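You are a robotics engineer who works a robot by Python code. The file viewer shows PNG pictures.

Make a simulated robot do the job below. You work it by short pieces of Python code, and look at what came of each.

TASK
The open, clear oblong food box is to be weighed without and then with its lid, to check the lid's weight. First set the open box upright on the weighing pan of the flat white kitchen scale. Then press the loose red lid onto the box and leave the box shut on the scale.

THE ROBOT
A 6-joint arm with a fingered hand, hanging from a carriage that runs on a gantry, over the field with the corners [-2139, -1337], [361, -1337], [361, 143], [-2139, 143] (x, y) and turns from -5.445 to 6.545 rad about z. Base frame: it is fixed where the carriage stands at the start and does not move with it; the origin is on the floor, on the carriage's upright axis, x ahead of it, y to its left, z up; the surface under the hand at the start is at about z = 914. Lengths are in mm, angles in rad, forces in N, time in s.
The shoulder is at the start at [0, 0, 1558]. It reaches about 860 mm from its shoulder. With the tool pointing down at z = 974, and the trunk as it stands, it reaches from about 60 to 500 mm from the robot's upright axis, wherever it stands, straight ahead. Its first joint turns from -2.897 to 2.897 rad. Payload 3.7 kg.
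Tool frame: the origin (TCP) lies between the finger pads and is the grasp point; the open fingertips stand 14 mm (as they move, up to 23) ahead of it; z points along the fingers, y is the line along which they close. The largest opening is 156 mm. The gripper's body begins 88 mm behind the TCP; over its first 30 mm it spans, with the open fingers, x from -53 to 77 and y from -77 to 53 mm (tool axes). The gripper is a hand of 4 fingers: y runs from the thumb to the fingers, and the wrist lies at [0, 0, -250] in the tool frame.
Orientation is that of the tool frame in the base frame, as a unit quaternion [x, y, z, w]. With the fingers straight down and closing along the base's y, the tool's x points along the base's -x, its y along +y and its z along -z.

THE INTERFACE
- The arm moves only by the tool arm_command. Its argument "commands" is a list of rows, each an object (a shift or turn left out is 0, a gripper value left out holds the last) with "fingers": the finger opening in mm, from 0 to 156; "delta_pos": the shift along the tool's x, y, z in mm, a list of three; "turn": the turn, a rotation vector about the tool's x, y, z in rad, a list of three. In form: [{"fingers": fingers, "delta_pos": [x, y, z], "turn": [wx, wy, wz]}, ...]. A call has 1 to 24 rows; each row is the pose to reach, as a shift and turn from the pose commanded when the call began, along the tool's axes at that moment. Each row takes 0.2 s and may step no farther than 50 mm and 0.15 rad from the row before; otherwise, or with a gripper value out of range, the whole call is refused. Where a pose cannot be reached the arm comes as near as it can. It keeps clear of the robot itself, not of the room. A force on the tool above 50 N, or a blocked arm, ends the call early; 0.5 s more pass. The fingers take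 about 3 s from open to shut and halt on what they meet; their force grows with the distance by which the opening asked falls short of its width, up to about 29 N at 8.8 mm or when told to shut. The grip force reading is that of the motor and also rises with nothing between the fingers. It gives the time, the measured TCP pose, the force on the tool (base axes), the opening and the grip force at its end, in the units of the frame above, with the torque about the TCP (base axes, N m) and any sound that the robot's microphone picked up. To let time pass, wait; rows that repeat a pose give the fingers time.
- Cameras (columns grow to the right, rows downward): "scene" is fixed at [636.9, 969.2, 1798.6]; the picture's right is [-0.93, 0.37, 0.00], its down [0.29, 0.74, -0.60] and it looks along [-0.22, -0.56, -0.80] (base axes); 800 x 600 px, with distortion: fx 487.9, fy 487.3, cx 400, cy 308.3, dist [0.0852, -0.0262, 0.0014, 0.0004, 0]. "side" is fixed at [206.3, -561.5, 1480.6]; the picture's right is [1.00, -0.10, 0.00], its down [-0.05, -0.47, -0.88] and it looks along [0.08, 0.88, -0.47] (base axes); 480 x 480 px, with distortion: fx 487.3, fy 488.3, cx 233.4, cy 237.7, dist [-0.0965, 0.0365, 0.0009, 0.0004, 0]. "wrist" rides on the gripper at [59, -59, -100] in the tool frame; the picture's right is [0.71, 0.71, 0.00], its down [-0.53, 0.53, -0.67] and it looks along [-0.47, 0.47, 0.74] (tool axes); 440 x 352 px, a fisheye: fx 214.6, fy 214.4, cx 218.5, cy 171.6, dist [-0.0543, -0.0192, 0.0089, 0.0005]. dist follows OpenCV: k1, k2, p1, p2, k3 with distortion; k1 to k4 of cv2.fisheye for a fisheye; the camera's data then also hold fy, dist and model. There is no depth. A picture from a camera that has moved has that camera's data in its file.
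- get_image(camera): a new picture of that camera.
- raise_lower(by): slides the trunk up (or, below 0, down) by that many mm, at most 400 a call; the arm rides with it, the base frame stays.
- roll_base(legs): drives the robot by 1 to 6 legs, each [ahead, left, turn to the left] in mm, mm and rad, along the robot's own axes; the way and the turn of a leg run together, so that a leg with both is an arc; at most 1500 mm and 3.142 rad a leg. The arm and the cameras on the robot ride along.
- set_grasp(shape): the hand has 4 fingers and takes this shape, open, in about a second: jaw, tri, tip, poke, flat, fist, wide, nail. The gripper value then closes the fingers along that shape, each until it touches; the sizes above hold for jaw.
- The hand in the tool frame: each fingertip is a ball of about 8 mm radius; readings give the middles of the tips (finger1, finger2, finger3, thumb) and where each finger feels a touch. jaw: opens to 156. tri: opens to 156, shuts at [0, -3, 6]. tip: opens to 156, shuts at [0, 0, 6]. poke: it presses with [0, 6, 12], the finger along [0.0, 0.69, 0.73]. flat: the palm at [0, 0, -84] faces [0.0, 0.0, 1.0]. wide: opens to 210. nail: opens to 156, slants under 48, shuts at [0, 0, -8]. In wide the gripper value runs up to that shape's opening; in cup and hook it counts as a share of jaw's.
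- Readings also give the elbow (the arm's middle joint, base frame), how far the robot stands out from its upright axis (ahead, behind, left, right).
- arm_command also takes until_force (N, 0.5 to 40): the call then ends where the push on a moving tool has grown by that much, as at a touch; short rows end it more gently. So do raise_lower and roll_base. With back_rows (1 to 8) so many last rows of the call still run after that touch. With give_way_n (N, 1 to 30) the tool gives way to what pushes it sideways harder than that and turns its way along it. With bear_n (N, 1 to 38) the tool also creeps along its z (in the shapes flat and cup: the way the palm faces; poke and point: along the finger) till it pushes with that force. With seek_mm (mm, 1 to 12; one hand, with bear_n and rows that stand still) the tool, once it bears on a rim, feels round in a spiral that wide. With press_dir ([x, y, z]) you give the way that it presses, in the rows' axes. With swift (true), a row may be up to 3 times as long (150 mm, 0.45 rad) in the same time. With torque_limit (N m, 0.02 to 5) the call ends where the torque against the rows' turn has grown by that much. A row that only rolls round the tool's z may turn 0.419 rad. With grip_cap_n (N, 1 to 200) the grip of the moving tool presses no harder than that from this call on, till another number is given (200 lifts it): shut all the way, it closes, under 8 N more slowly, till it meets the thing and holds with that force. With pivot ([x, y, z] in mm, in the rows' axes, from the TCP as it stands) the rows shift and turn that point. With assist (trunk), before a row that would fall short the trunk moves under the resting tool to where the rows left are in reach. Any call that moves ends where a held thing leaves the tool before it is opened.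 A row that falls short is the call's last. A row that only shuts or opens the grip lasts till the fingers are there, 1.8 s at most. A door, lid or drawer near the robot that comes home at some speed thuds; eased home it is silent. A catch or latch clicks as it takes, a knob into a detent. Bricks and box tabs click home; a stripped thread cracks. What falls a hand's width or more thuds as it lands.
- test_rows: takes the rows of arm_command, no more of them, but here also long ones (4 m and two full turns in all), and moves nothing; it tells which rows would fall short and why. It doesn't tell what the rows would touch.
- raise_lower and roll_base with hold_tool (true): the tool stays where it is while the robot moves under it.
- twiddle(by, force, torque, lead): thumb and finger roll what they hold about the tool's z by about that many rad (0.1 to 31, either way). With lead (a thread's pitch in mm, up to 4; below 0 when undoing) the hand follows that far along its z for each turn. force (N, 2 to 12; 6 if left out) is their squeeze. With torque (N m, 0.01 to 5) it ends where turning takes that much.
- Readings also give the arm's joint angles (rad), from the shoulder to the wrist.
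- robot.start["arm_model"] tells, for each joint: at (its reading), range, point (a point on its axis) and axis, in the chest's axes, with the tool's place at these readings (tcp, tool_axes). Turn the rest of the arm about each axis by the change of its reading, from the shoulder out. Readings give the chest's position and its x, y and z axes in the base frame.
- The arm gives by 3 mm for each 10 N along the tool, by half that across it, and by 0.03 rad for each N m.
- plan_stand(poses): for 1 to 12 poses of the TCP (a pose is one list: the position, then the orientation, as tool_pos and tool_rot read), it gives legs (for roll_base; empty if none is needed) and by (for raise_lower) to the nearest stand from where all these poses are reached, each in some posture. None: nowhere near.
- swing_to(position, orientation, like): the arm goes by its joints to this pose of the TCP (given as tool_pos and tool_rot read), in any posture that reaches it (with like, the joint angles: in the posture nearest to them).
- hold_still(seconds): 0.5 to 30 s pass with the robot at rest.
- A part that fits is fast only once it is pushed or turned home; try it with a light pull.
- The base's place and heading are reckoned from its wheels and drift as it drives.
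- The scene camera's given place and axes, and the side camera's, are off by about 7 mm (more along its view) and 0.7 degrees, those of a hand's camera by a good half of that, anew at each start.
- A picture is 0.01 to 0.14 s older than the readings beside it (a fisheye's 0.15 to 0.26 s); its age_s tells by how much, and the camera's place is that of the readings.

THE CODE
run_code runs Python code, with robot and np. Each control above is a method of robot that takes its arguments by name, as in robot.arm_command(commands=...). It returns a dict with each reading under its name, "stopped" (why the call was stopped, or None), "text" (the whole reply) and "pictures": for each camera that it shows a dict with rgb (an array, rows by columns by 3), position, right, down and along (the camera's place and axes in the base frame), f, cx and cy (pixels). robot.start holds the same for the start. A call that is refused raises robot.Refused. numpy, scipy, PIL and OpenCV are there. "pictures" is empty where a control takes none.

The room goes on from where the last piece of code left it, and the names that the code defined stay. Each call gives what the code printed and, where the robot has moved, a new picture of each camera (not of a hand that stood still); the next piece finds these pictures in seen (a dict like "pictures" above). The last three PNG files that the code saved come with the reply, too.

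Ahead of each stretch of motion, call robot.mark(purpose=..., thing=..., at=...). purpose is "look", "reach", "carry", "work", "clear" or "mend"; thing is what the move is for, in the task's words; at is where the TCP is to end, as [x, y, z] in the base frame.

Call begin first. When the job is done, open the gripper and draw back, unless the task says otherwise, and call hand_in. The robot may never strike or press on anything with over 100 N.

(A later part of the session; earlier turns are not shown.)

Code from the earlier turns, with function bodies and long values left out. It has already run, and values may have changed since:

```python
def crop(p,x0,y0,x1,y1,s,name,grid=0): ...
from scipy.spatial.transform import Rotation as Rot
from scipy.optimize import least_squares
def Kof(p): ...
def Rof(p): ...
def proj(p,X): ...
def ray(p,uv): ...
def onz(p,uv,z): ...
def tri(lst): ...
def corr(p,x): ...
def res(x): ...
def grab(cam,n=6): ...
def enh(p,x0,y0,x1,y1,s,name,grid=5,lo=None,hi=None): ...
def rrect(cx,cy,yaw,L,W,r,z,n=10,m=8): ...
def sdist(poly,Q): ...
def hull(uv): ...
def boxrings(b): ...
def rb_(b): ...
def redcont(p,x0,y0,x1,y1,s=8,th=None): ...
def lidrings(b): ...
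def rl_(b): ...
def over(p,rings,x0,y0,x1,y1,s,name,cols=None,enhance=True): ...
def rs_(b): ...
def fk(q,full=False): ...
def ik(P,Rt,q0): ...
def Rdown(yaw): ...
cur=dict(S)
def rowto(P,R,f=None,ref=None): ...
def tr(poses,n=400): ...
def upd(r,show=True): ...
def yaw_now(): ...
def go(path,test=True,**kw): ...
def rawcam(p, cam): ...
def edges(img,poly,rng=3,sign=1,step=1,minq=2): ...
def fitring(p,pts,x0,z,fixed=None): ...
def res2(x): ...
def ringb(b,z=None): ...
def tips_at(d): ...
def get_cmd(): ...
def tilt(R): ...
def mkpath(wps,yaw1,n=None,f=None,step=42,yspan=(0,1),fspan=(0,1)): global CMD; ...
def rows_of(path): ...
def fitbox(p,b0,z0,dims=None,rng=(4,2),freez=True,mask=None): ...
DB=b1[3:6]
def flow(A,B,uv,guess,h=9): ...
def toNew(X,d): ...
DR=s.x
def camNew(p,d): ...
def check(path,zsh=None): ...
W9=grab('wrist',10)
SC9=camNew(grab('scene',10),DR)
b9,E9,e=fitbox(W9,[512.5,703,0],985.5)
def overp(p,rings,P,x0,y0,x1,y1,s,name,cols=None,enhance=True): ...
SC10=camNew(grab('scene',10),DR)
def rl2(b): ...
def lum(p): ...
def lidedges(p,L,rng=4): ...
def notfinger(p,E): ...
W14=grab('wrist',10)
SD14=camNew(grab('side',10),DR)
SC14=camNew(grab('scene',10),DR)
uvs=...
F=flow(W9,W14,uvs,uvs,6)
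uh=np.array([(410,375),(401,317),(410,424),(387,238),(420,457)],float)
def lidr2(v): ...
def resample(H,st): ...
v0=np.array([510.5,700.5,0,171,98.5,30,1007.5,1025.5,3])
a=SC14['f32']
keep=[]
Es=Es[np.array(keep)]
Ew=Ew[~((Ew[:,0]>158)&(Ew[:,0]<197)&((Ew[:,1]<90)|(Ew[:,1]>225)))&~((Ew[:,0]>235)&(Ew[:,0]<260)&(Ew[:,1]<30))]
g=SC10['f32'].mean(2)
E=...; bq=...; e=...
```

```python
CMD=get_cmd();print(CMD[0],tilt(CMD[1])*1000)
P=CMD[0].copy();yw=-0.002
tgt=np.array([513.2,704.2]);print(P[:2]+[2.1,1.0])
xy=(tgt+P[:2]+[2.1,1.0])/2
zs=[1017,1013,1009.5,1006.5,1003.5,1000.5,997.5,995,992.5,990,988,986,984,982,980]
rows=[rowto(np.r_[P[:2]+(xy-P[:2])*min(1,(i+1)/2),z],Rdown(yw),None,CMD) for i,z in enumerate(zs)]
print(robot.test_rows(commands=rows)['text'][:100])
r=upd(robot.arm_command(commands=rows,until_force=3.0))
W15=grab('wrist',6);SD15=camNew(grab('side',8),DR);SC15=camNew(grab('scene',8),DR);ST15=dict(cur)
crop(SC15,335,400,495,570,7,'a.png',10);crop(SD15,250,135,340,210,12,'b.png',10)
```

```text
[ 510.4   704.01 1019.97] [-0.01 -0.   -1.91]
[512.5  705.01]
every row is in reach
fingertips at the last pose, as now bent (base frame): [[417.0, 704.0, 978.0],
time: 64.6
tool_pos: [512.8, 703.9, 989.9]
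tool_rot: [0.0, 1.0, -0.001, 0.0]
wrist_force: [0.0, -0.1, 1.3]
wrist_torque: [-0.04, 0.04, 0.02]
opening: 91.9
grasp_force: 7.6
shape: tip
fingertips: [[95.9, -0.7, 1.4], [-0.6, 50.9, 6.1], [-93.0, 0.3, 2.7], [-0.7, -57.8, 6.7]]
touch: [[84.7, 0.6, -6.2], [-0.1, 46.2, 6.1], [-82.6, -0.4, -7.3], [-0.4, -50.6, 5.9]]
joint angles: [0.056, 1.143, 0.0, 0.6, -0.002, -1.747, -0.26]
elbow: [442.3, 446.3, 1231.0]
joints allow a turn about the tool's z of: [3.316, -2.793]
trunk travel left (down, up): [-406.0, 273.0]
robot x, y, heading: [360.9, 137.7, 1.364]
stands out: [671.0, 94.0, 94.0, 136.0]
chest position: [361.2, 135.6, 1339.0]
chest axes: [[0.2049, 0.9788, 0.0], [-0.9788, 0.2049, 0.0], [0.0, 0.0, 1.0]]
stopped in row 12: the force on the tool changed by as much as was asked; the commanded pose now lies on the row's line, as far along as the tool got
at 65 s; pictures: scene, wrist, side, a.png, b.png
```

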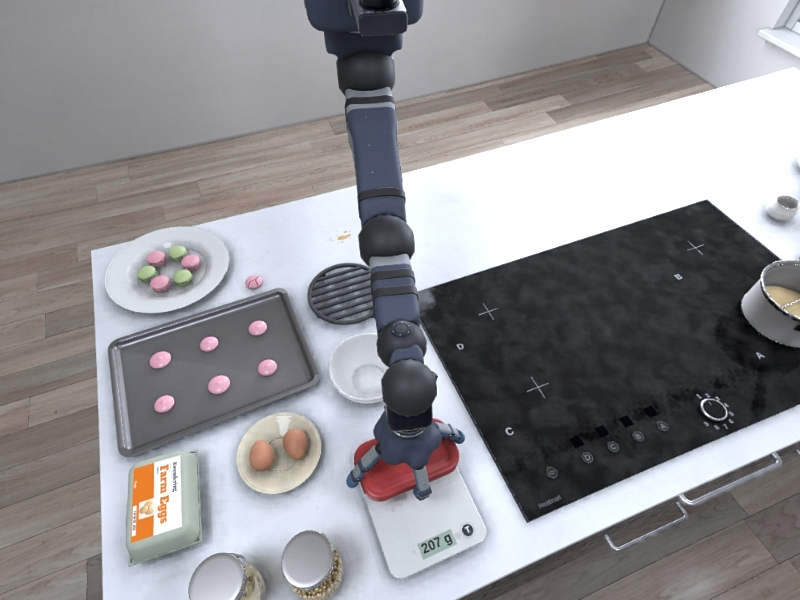

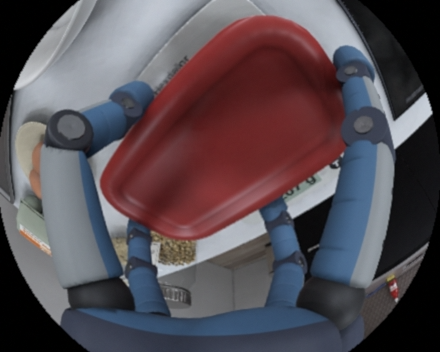

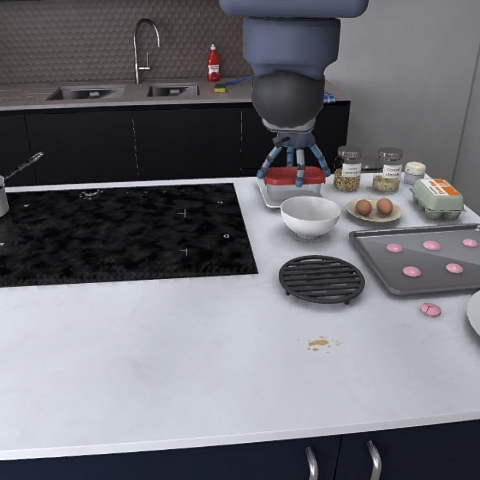

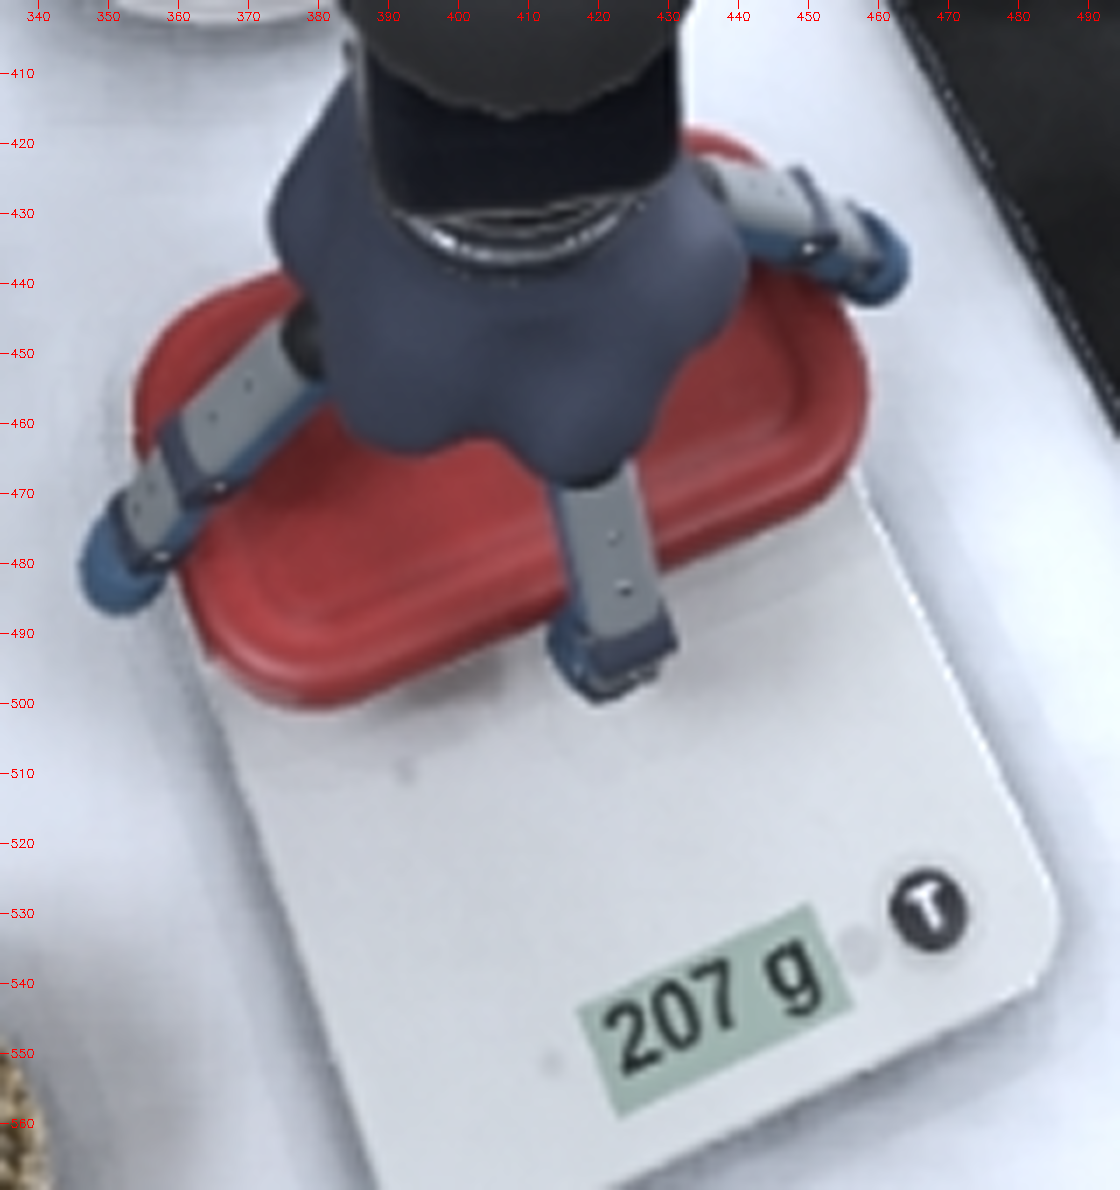

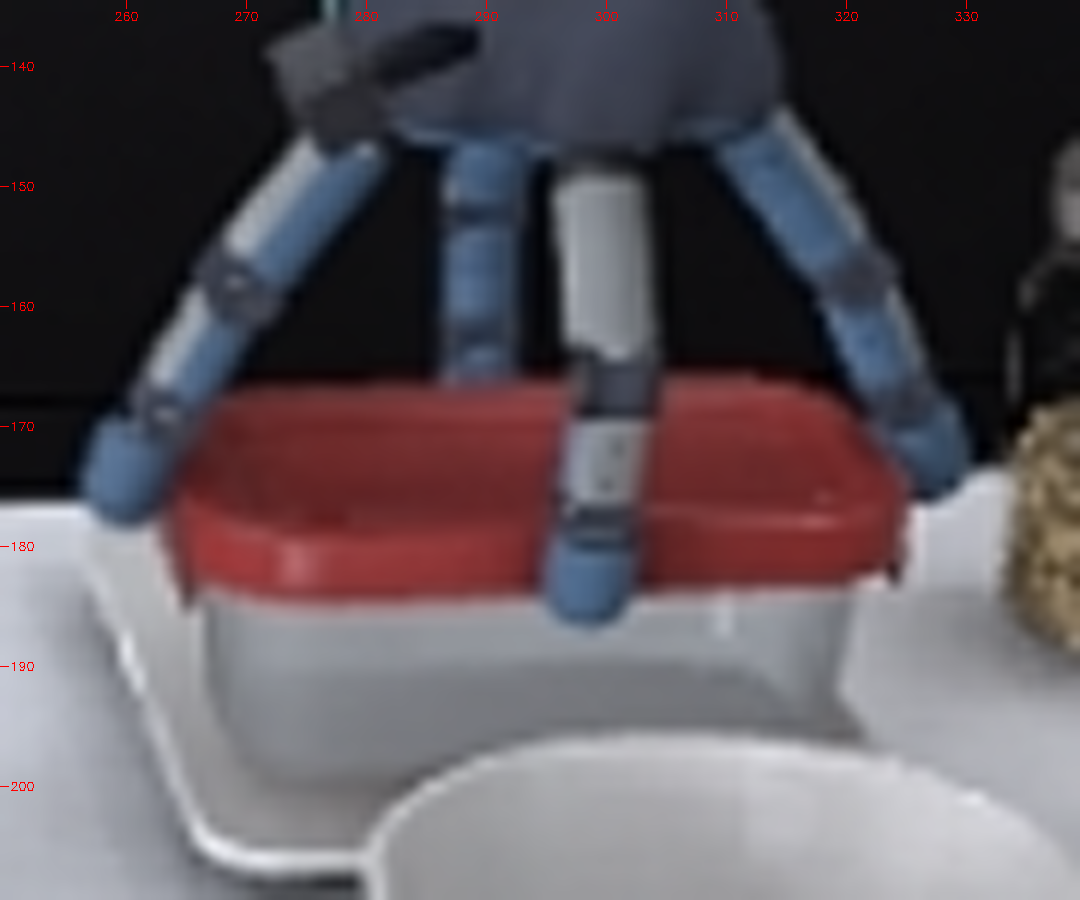

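```python
robot.mark(purpose='work',thing='red lid',at=[512.8,704,985])
rows=[{'delta_pos':[0,0,d],'fingers':85} for d in (0.5,1.5,3,4.5,6,7.5,9,10.5,12)]
r=upd(robot.arm_command(commands=rows,until_force=20,grip_cap_n=15))
W16=grab('wrist',6);SD16=camNew(grab('side',8),DR);SC16=camNew(grab('scene',8),DR);ST16=dict(cur)
crop(SC16,335,400,495,570,7,'a.png',10);crop(SD16,250,135,340,210,12,'b.png',10)
```

```text
time: 66.8
tool_pos: [513.6, 704.8, 988.0]
tool_rot: [0.001, 1.0, -0.002, 0.0]
wrist_force: [-0.7, -3.2, 18.1]
wrist_torque: [-0.32, 0.02, 0.02]
opening: 90.8
grasp_force: 14.9
shape: tip
fingertips: [[96.6, -0.3, 2.3], [0.4, 50.9, 7.0], [-93.0, 0.3, 2.7], [-0.7, -57.8, 6.7]]
touch: [[87.1, -1.0, -7.8], [-0.5, 43.9, 5.9], [-82.6, -1.1, -8.4], [0.5, -52.8, 6.8]]
joint angles: [0.058, 1.152, 0.0, 0.565, -0.012, -1.723, -0.248]
elbow: [446.4, 448.0, 1232.6]
joints allow a turn about the tool's z of: [3.316, -2.793]
trunk travel left (down, up): [-406.0, 273.0]
robot x, y, heading: [360.9, 137.7, 1.364]
stands out: [672.0, 94.0, 94.0, 136.0]
chest position: [361.4, 136.1, 1339.1]
chest axes: [[0.2049, 0.9788, 0.0007], [-0.9788, 0.2049, 0.0], [-0.0002, -0.0006, 1.0]]
heard: snap
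at 67 s; pictures: scene, wrist, side, a.png, b.png
```

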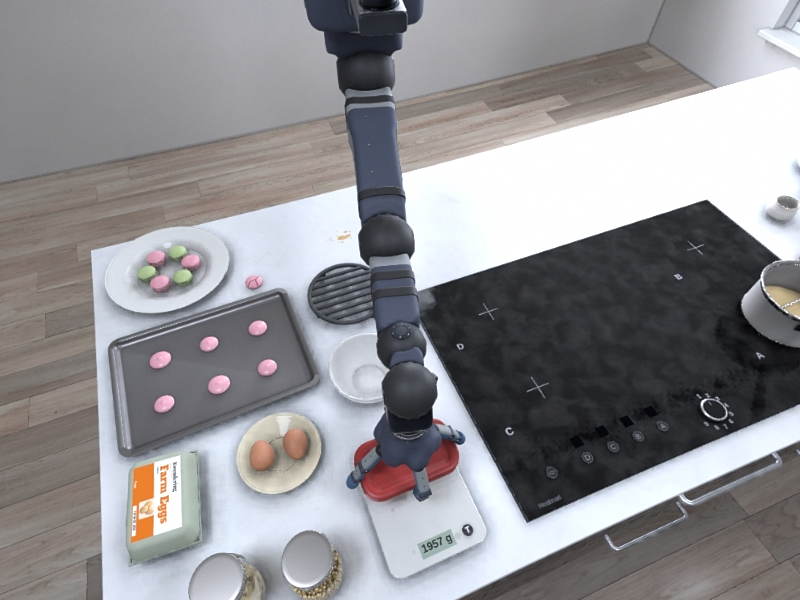

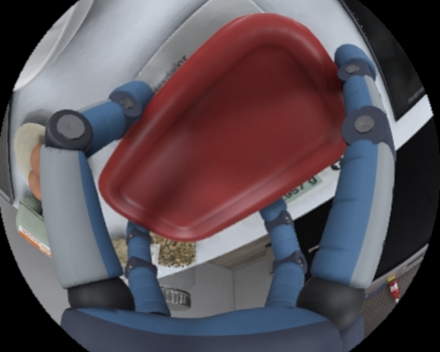

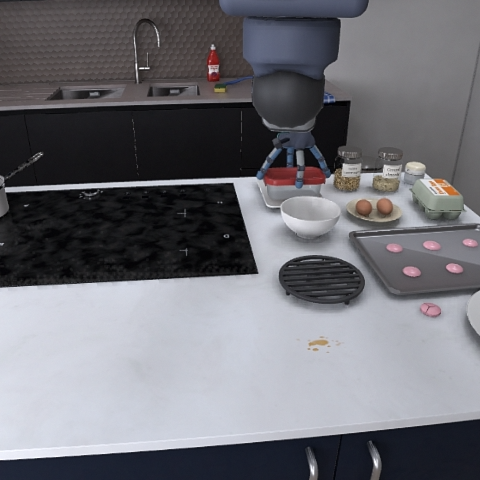

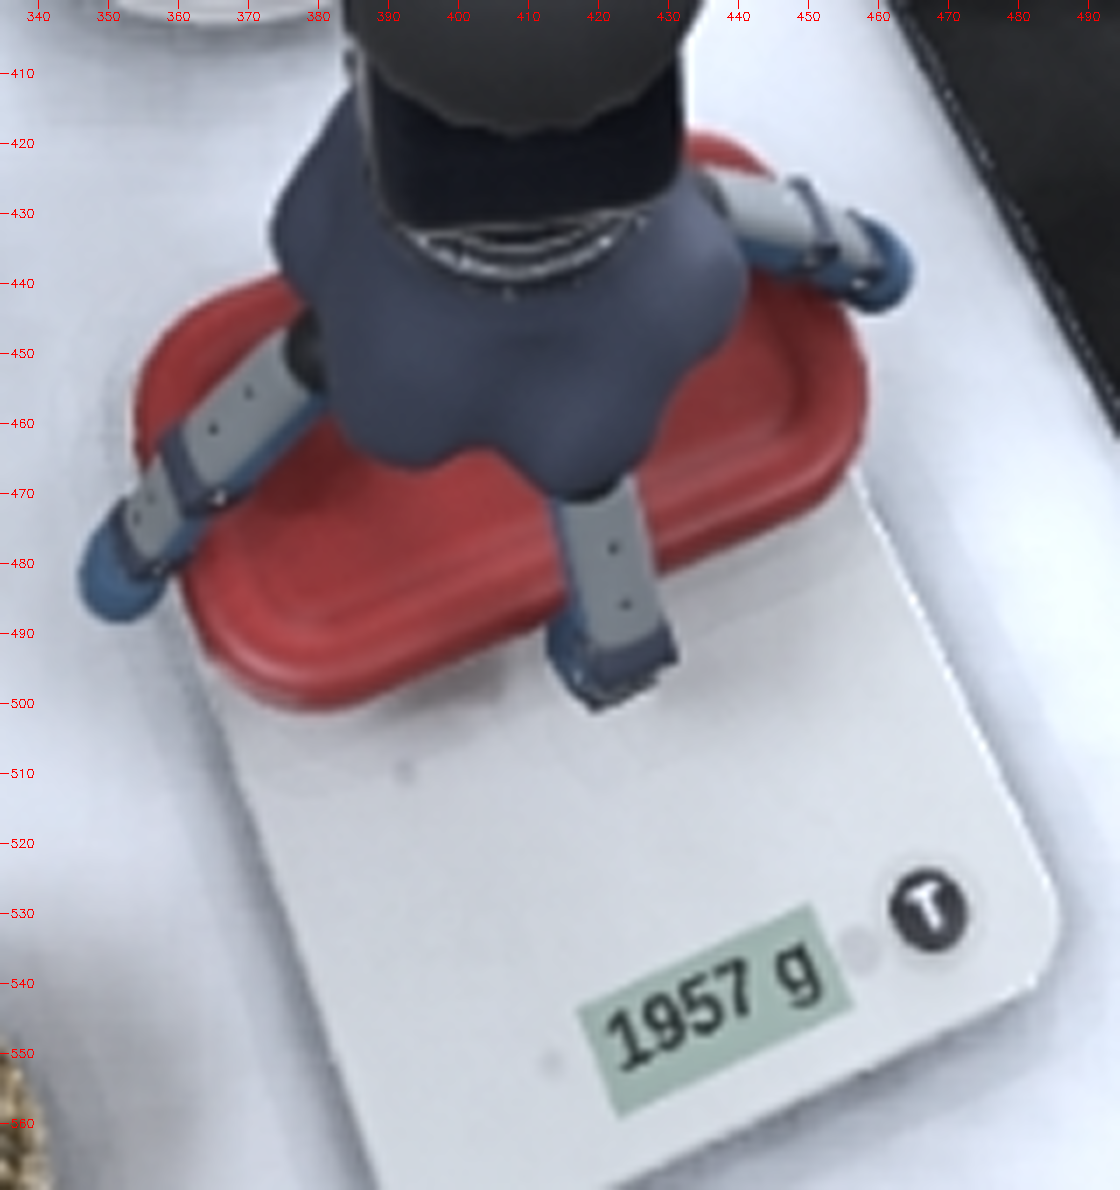

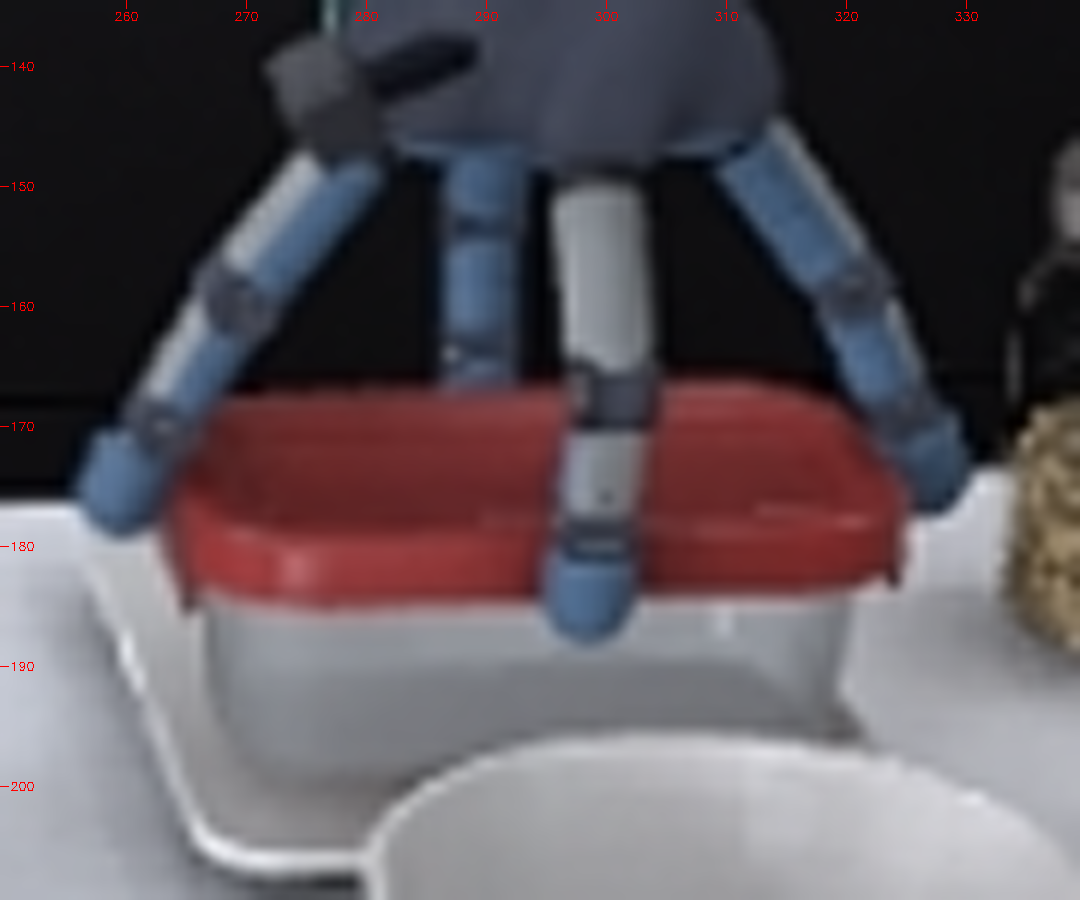

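```python
rows=[{'delta_pos':[0,-0.8*d/5,d]} for d in (1.7,3.4,5,5)]
r=upd(robot.arm_command(commands=rows))
SD17=camNew(grab('side',8),DR);SC17=camNew(grab('scene',6),DR);ST17=dict(cur)
uvq=np.array([(274,183),(315,182),(275,169),(312,167)],float)
for A_ in(SD16,SD17):print(flow(SD15,A_,uvq,uvq,4)-np.c_[uvq,np.zeros(4)])
crop(SC17,335,400,495,570,6,'a.png',10)
```

```text
time: 67.7
tool_pos: [514.4, 706.2, 985.7]
tool_rot: [0.0, 1.0, -0.001, 0.0]
wrist_force: [-2.1, -1.6, 23.0]
wrist_torque: [-0.18, 0.1, 0.01]
opening: 90.5
grasp_force: 15.2
shape: tip
fingertips: [[96.6, -0.5, 1.4], [1.2, 49.1, 4.7], [-93.0, -1.6, 2.5], [1.1, -57.6, 6.3]]
touch: [[86.4, -1.1, -9.6], [0.6, 45.2, 4.7], [-83.0, -0.6, -9.7], [0.4, -52.5, 5.5]]
joint angles: [0.058, 1.143, 0.0, 0.579, -0.009, -1.724, -0.253]
elbow: [443.4, 446.2, 1227.7]
joints allow a turn about the tool's z of: [3.316, -2.793]
trunk travel left (down, up): [-406.0, 273.0]
robot x, y, heading: [360.9, 137.7, 1.364]
stands out: [673.0, 94.0, 94.0, 137.0]
chest position: [360.7, 136.0, 1339.8]
chest axes: [[0.2048, 0.9788, 0.0011], [-0.9788, 0.2048, 0.0001], [-0.0001, -0.0011, 1.0]]
[[ 0.    0.38  0.99]
 [ 0.    0.62  0.98]
 [ 0.62  0.38  0.99]
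 [-0.25  0.38  0.99]]
[[ 0.    0.38  0.99]
 [ 0.5   0.5   0.98]
 [ 6.    0.12  0.99]
 [-0.25  0.38  0.99]]
at 68 s; pictures: scene, wrist, side, a.png
```

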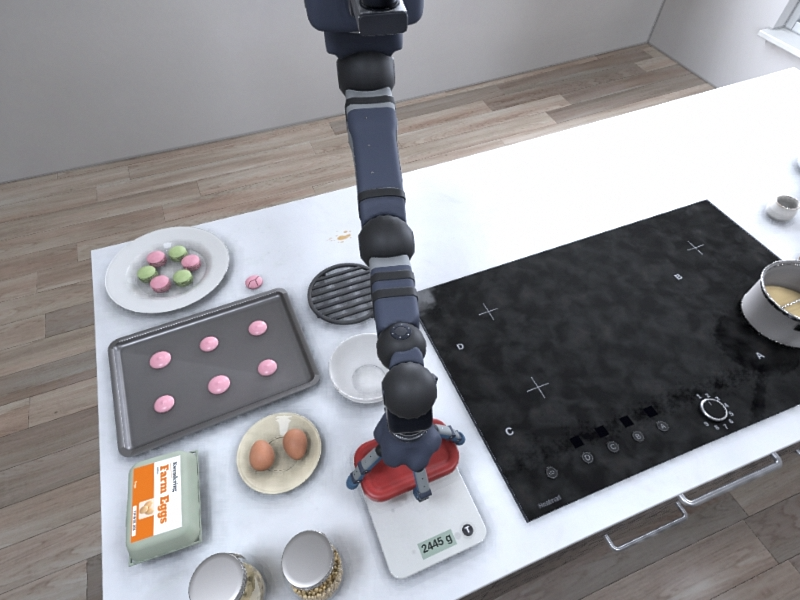

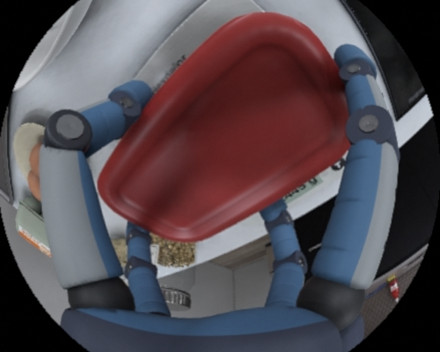

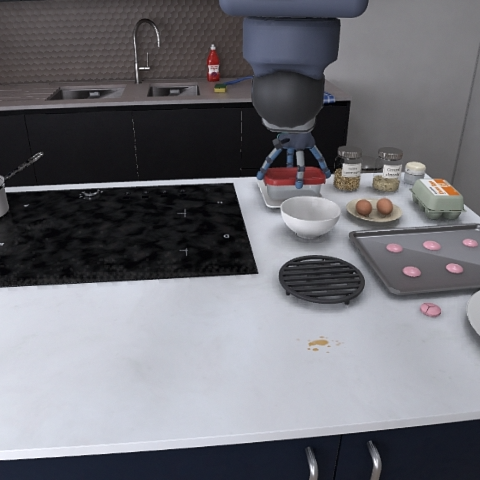

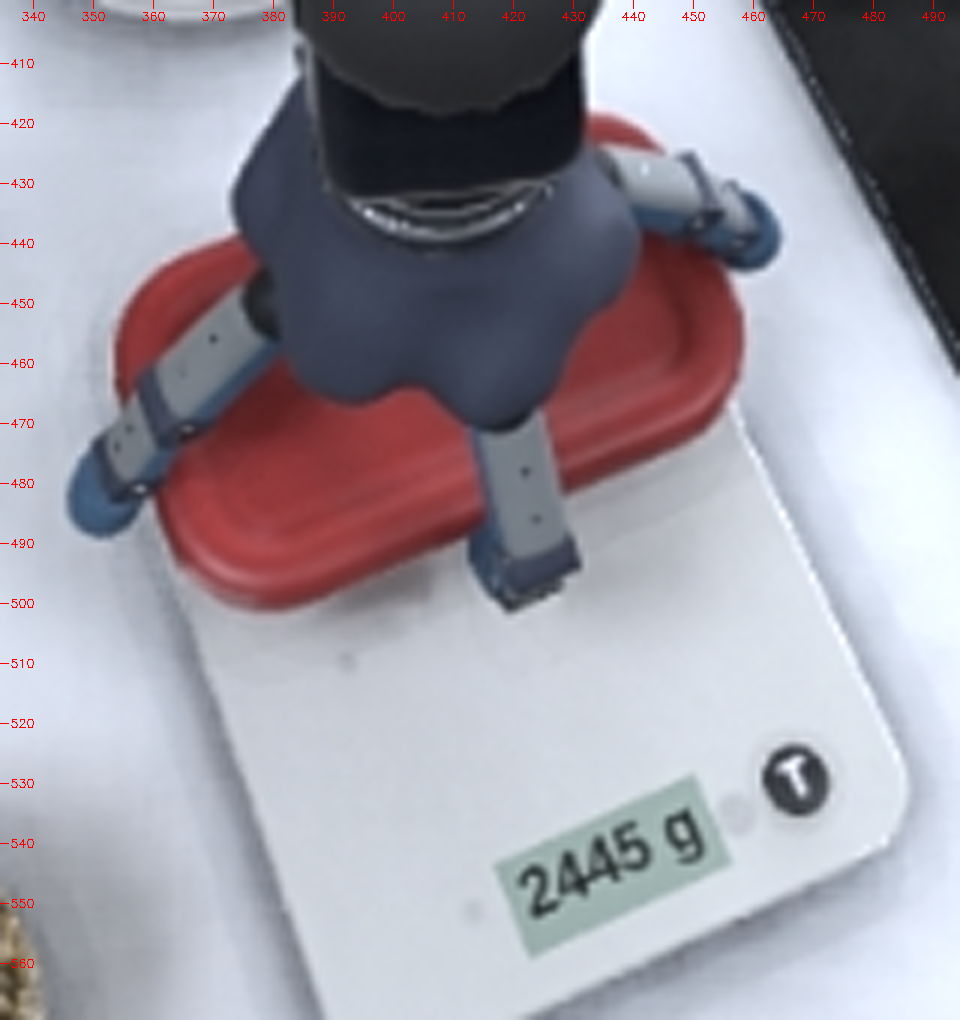

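```python
robot.mark(purpose='clear',thing='red lid',at=[513,704,1135])
r=upd(robot.arm_command(commands=[{'delta_pos':[0,0.3,-5]},{'delta_pos':[0,0.6,-10]},{'delta_pos':[0,0.7,-12.5]},{'delta_pos':[0,0.7,-12.5],'fingers':124},{'delta_pos':[0,0.7,-12.5],'fingers':124}]))
W18=grab('wrist',4);ST18=dict(cur)
if r['opening']>112 and 'touch' not in r['text']:
    r=upd(robot.raise_lower(by=150))
W19=grab('wrist',8);SD19=camNew(grab('side',8),DR);SC19=camNew(grab('scene',8),DR)
crop(SC19,335,400,495,590,6,'a.png',10);crop(SD19,250,140,340,215,12,'b.png',10)
print(flow(SD15,SD19,uvq[:2],uvq[:2],4)-np.c_[uvq[:2],np.zeros(2)])
```

```text
time: 70.2
tool_pos: [513.4, 705.3, 986.4]
tool_rot: [0.0, 1.0, -0.002, 0.001]
wrist_force: [1.0, 0.3, 0.1]
mean force: [-0.01, -0.14, 0.24]
wrist_torque: [-0.03, -0.01, 0.01]
opening: 124.6
grasp_force: 0.1
shape: tip
fingertips: [[111.7, -0.2, -8.4], [0.0, 69.5, 6.1], [-113.9, 0.5, -10.8], [0.0, -69.9, 5.9]]
joint angles: [0.058, 1.134, 0.0, 0.604, -0.009, -1.74, -0.253]
elbow: [443.8, 447.2, 1226.6]
joints allow a turn about the tool's z of: [3.316, -2.793]
trunk travel left (down, up): [-406.0, 273.0]
robot x, y, heading: [360.9, 137.7, 1.364]
stands out: [675.0, 94.0, 94.0, 158.0]
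chest position: [358.5, 135.2, 1340.2]
chest axes: [[0.2049, 0.9788, 0.0], [-0.9788, 0.2049, 0.0], [0.0, 0.0, 1.0]]
time: 72.8
tool_pos: [512.8, 702.6, 1134.1]
tool_rot: [0.0, 1.0, -0.001, 0.001]
wrist_force: [-0.8, 0.7, -1.2]
wrist_torque: [0.0, -0.03, 0.0]
opening: 124.5
grasp_force: 0.1
shape: tip
fingertips: [[111.7, -0.2, -8.4], [0.0, 69.5, 6.1], [-113.9, 0.5, -10.8], [0.0, -69.9, 5.9]]
joint angles: [0.058, 1.133, 0.0, 0.609, -0.009, -1.745, -0.253]
elbow: [442.8, 444.8, 1374.5]
trunk travel left (down, up): [-556.0, 123.0]
robot x, y, heading: [360.9, 137.7, 1.364]
stands out: [675.0, 94.0, 94.0, 158.0]
chest position: [358.9, 136.2, 1486.7]
chest axes: [[0.2049, 0.9788, 0.0], [-0.9788, 0.2049, 0.0], [0.0, 0.0, 1.0]]
[[ 0.12  0.5   0.99]
 [-2.38  0.75  0.98]]
at 73 s; pictures: scene, wrist, side, a.png, b.png
```

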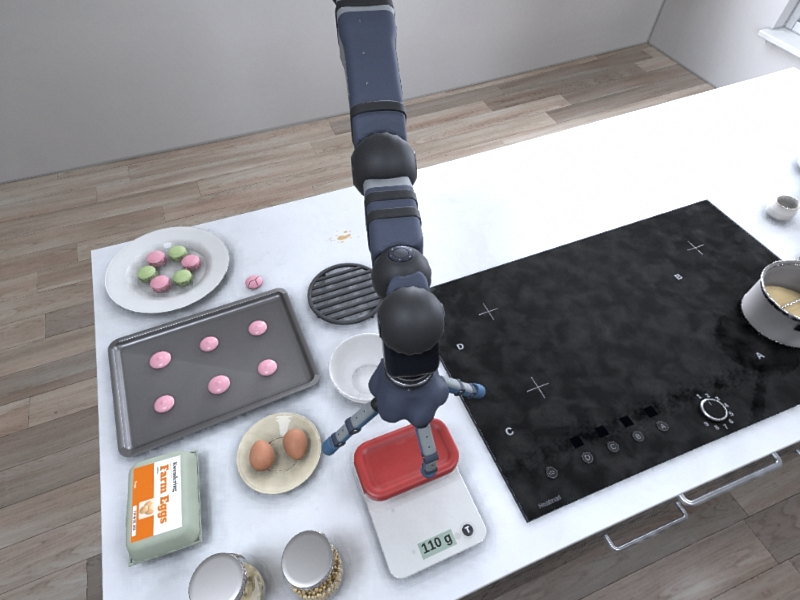

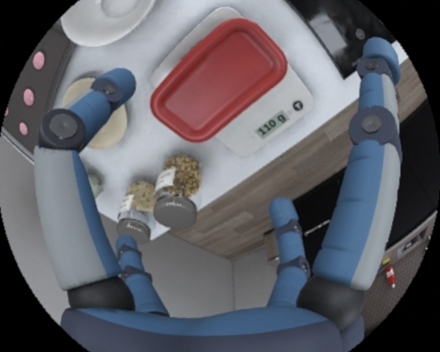

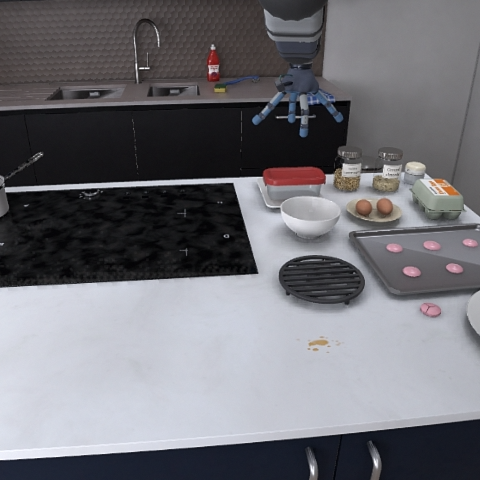

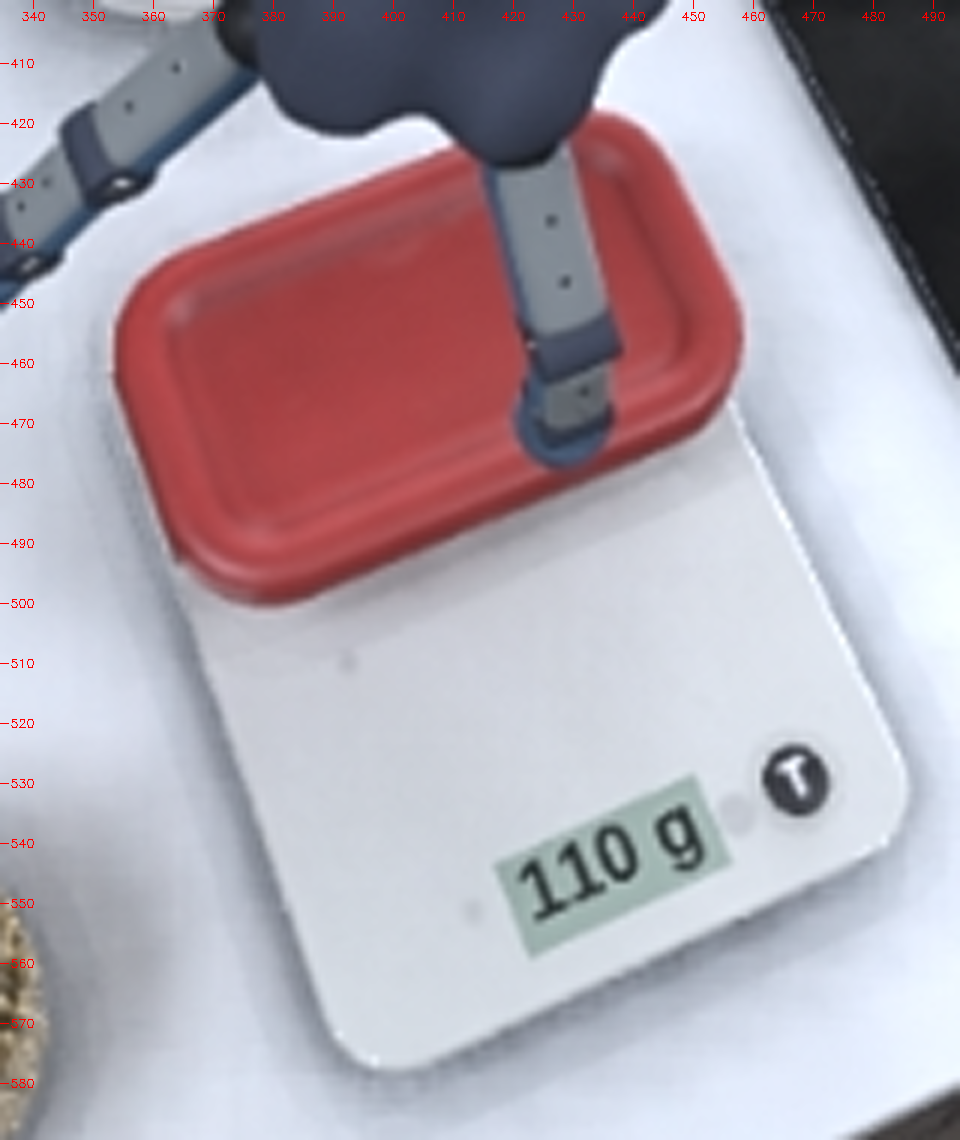

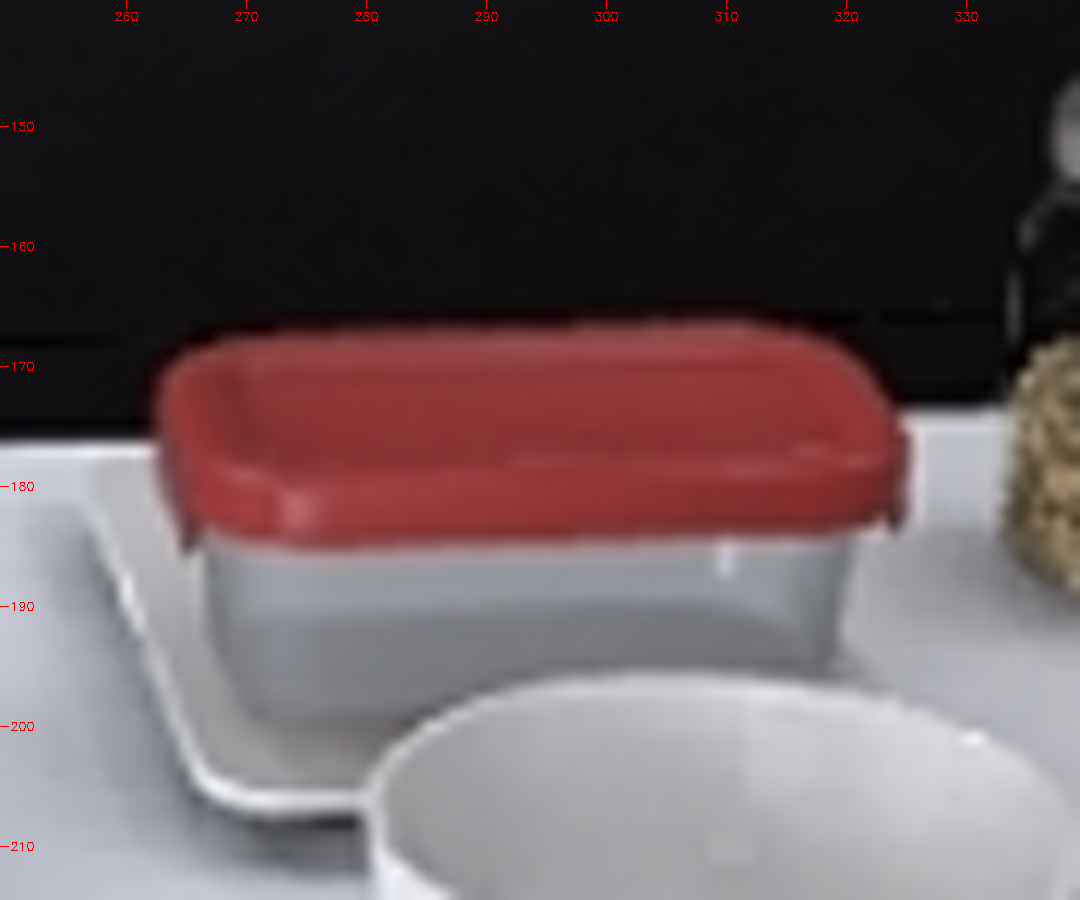

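Request:
hand_in()

```text
Handed in.
```

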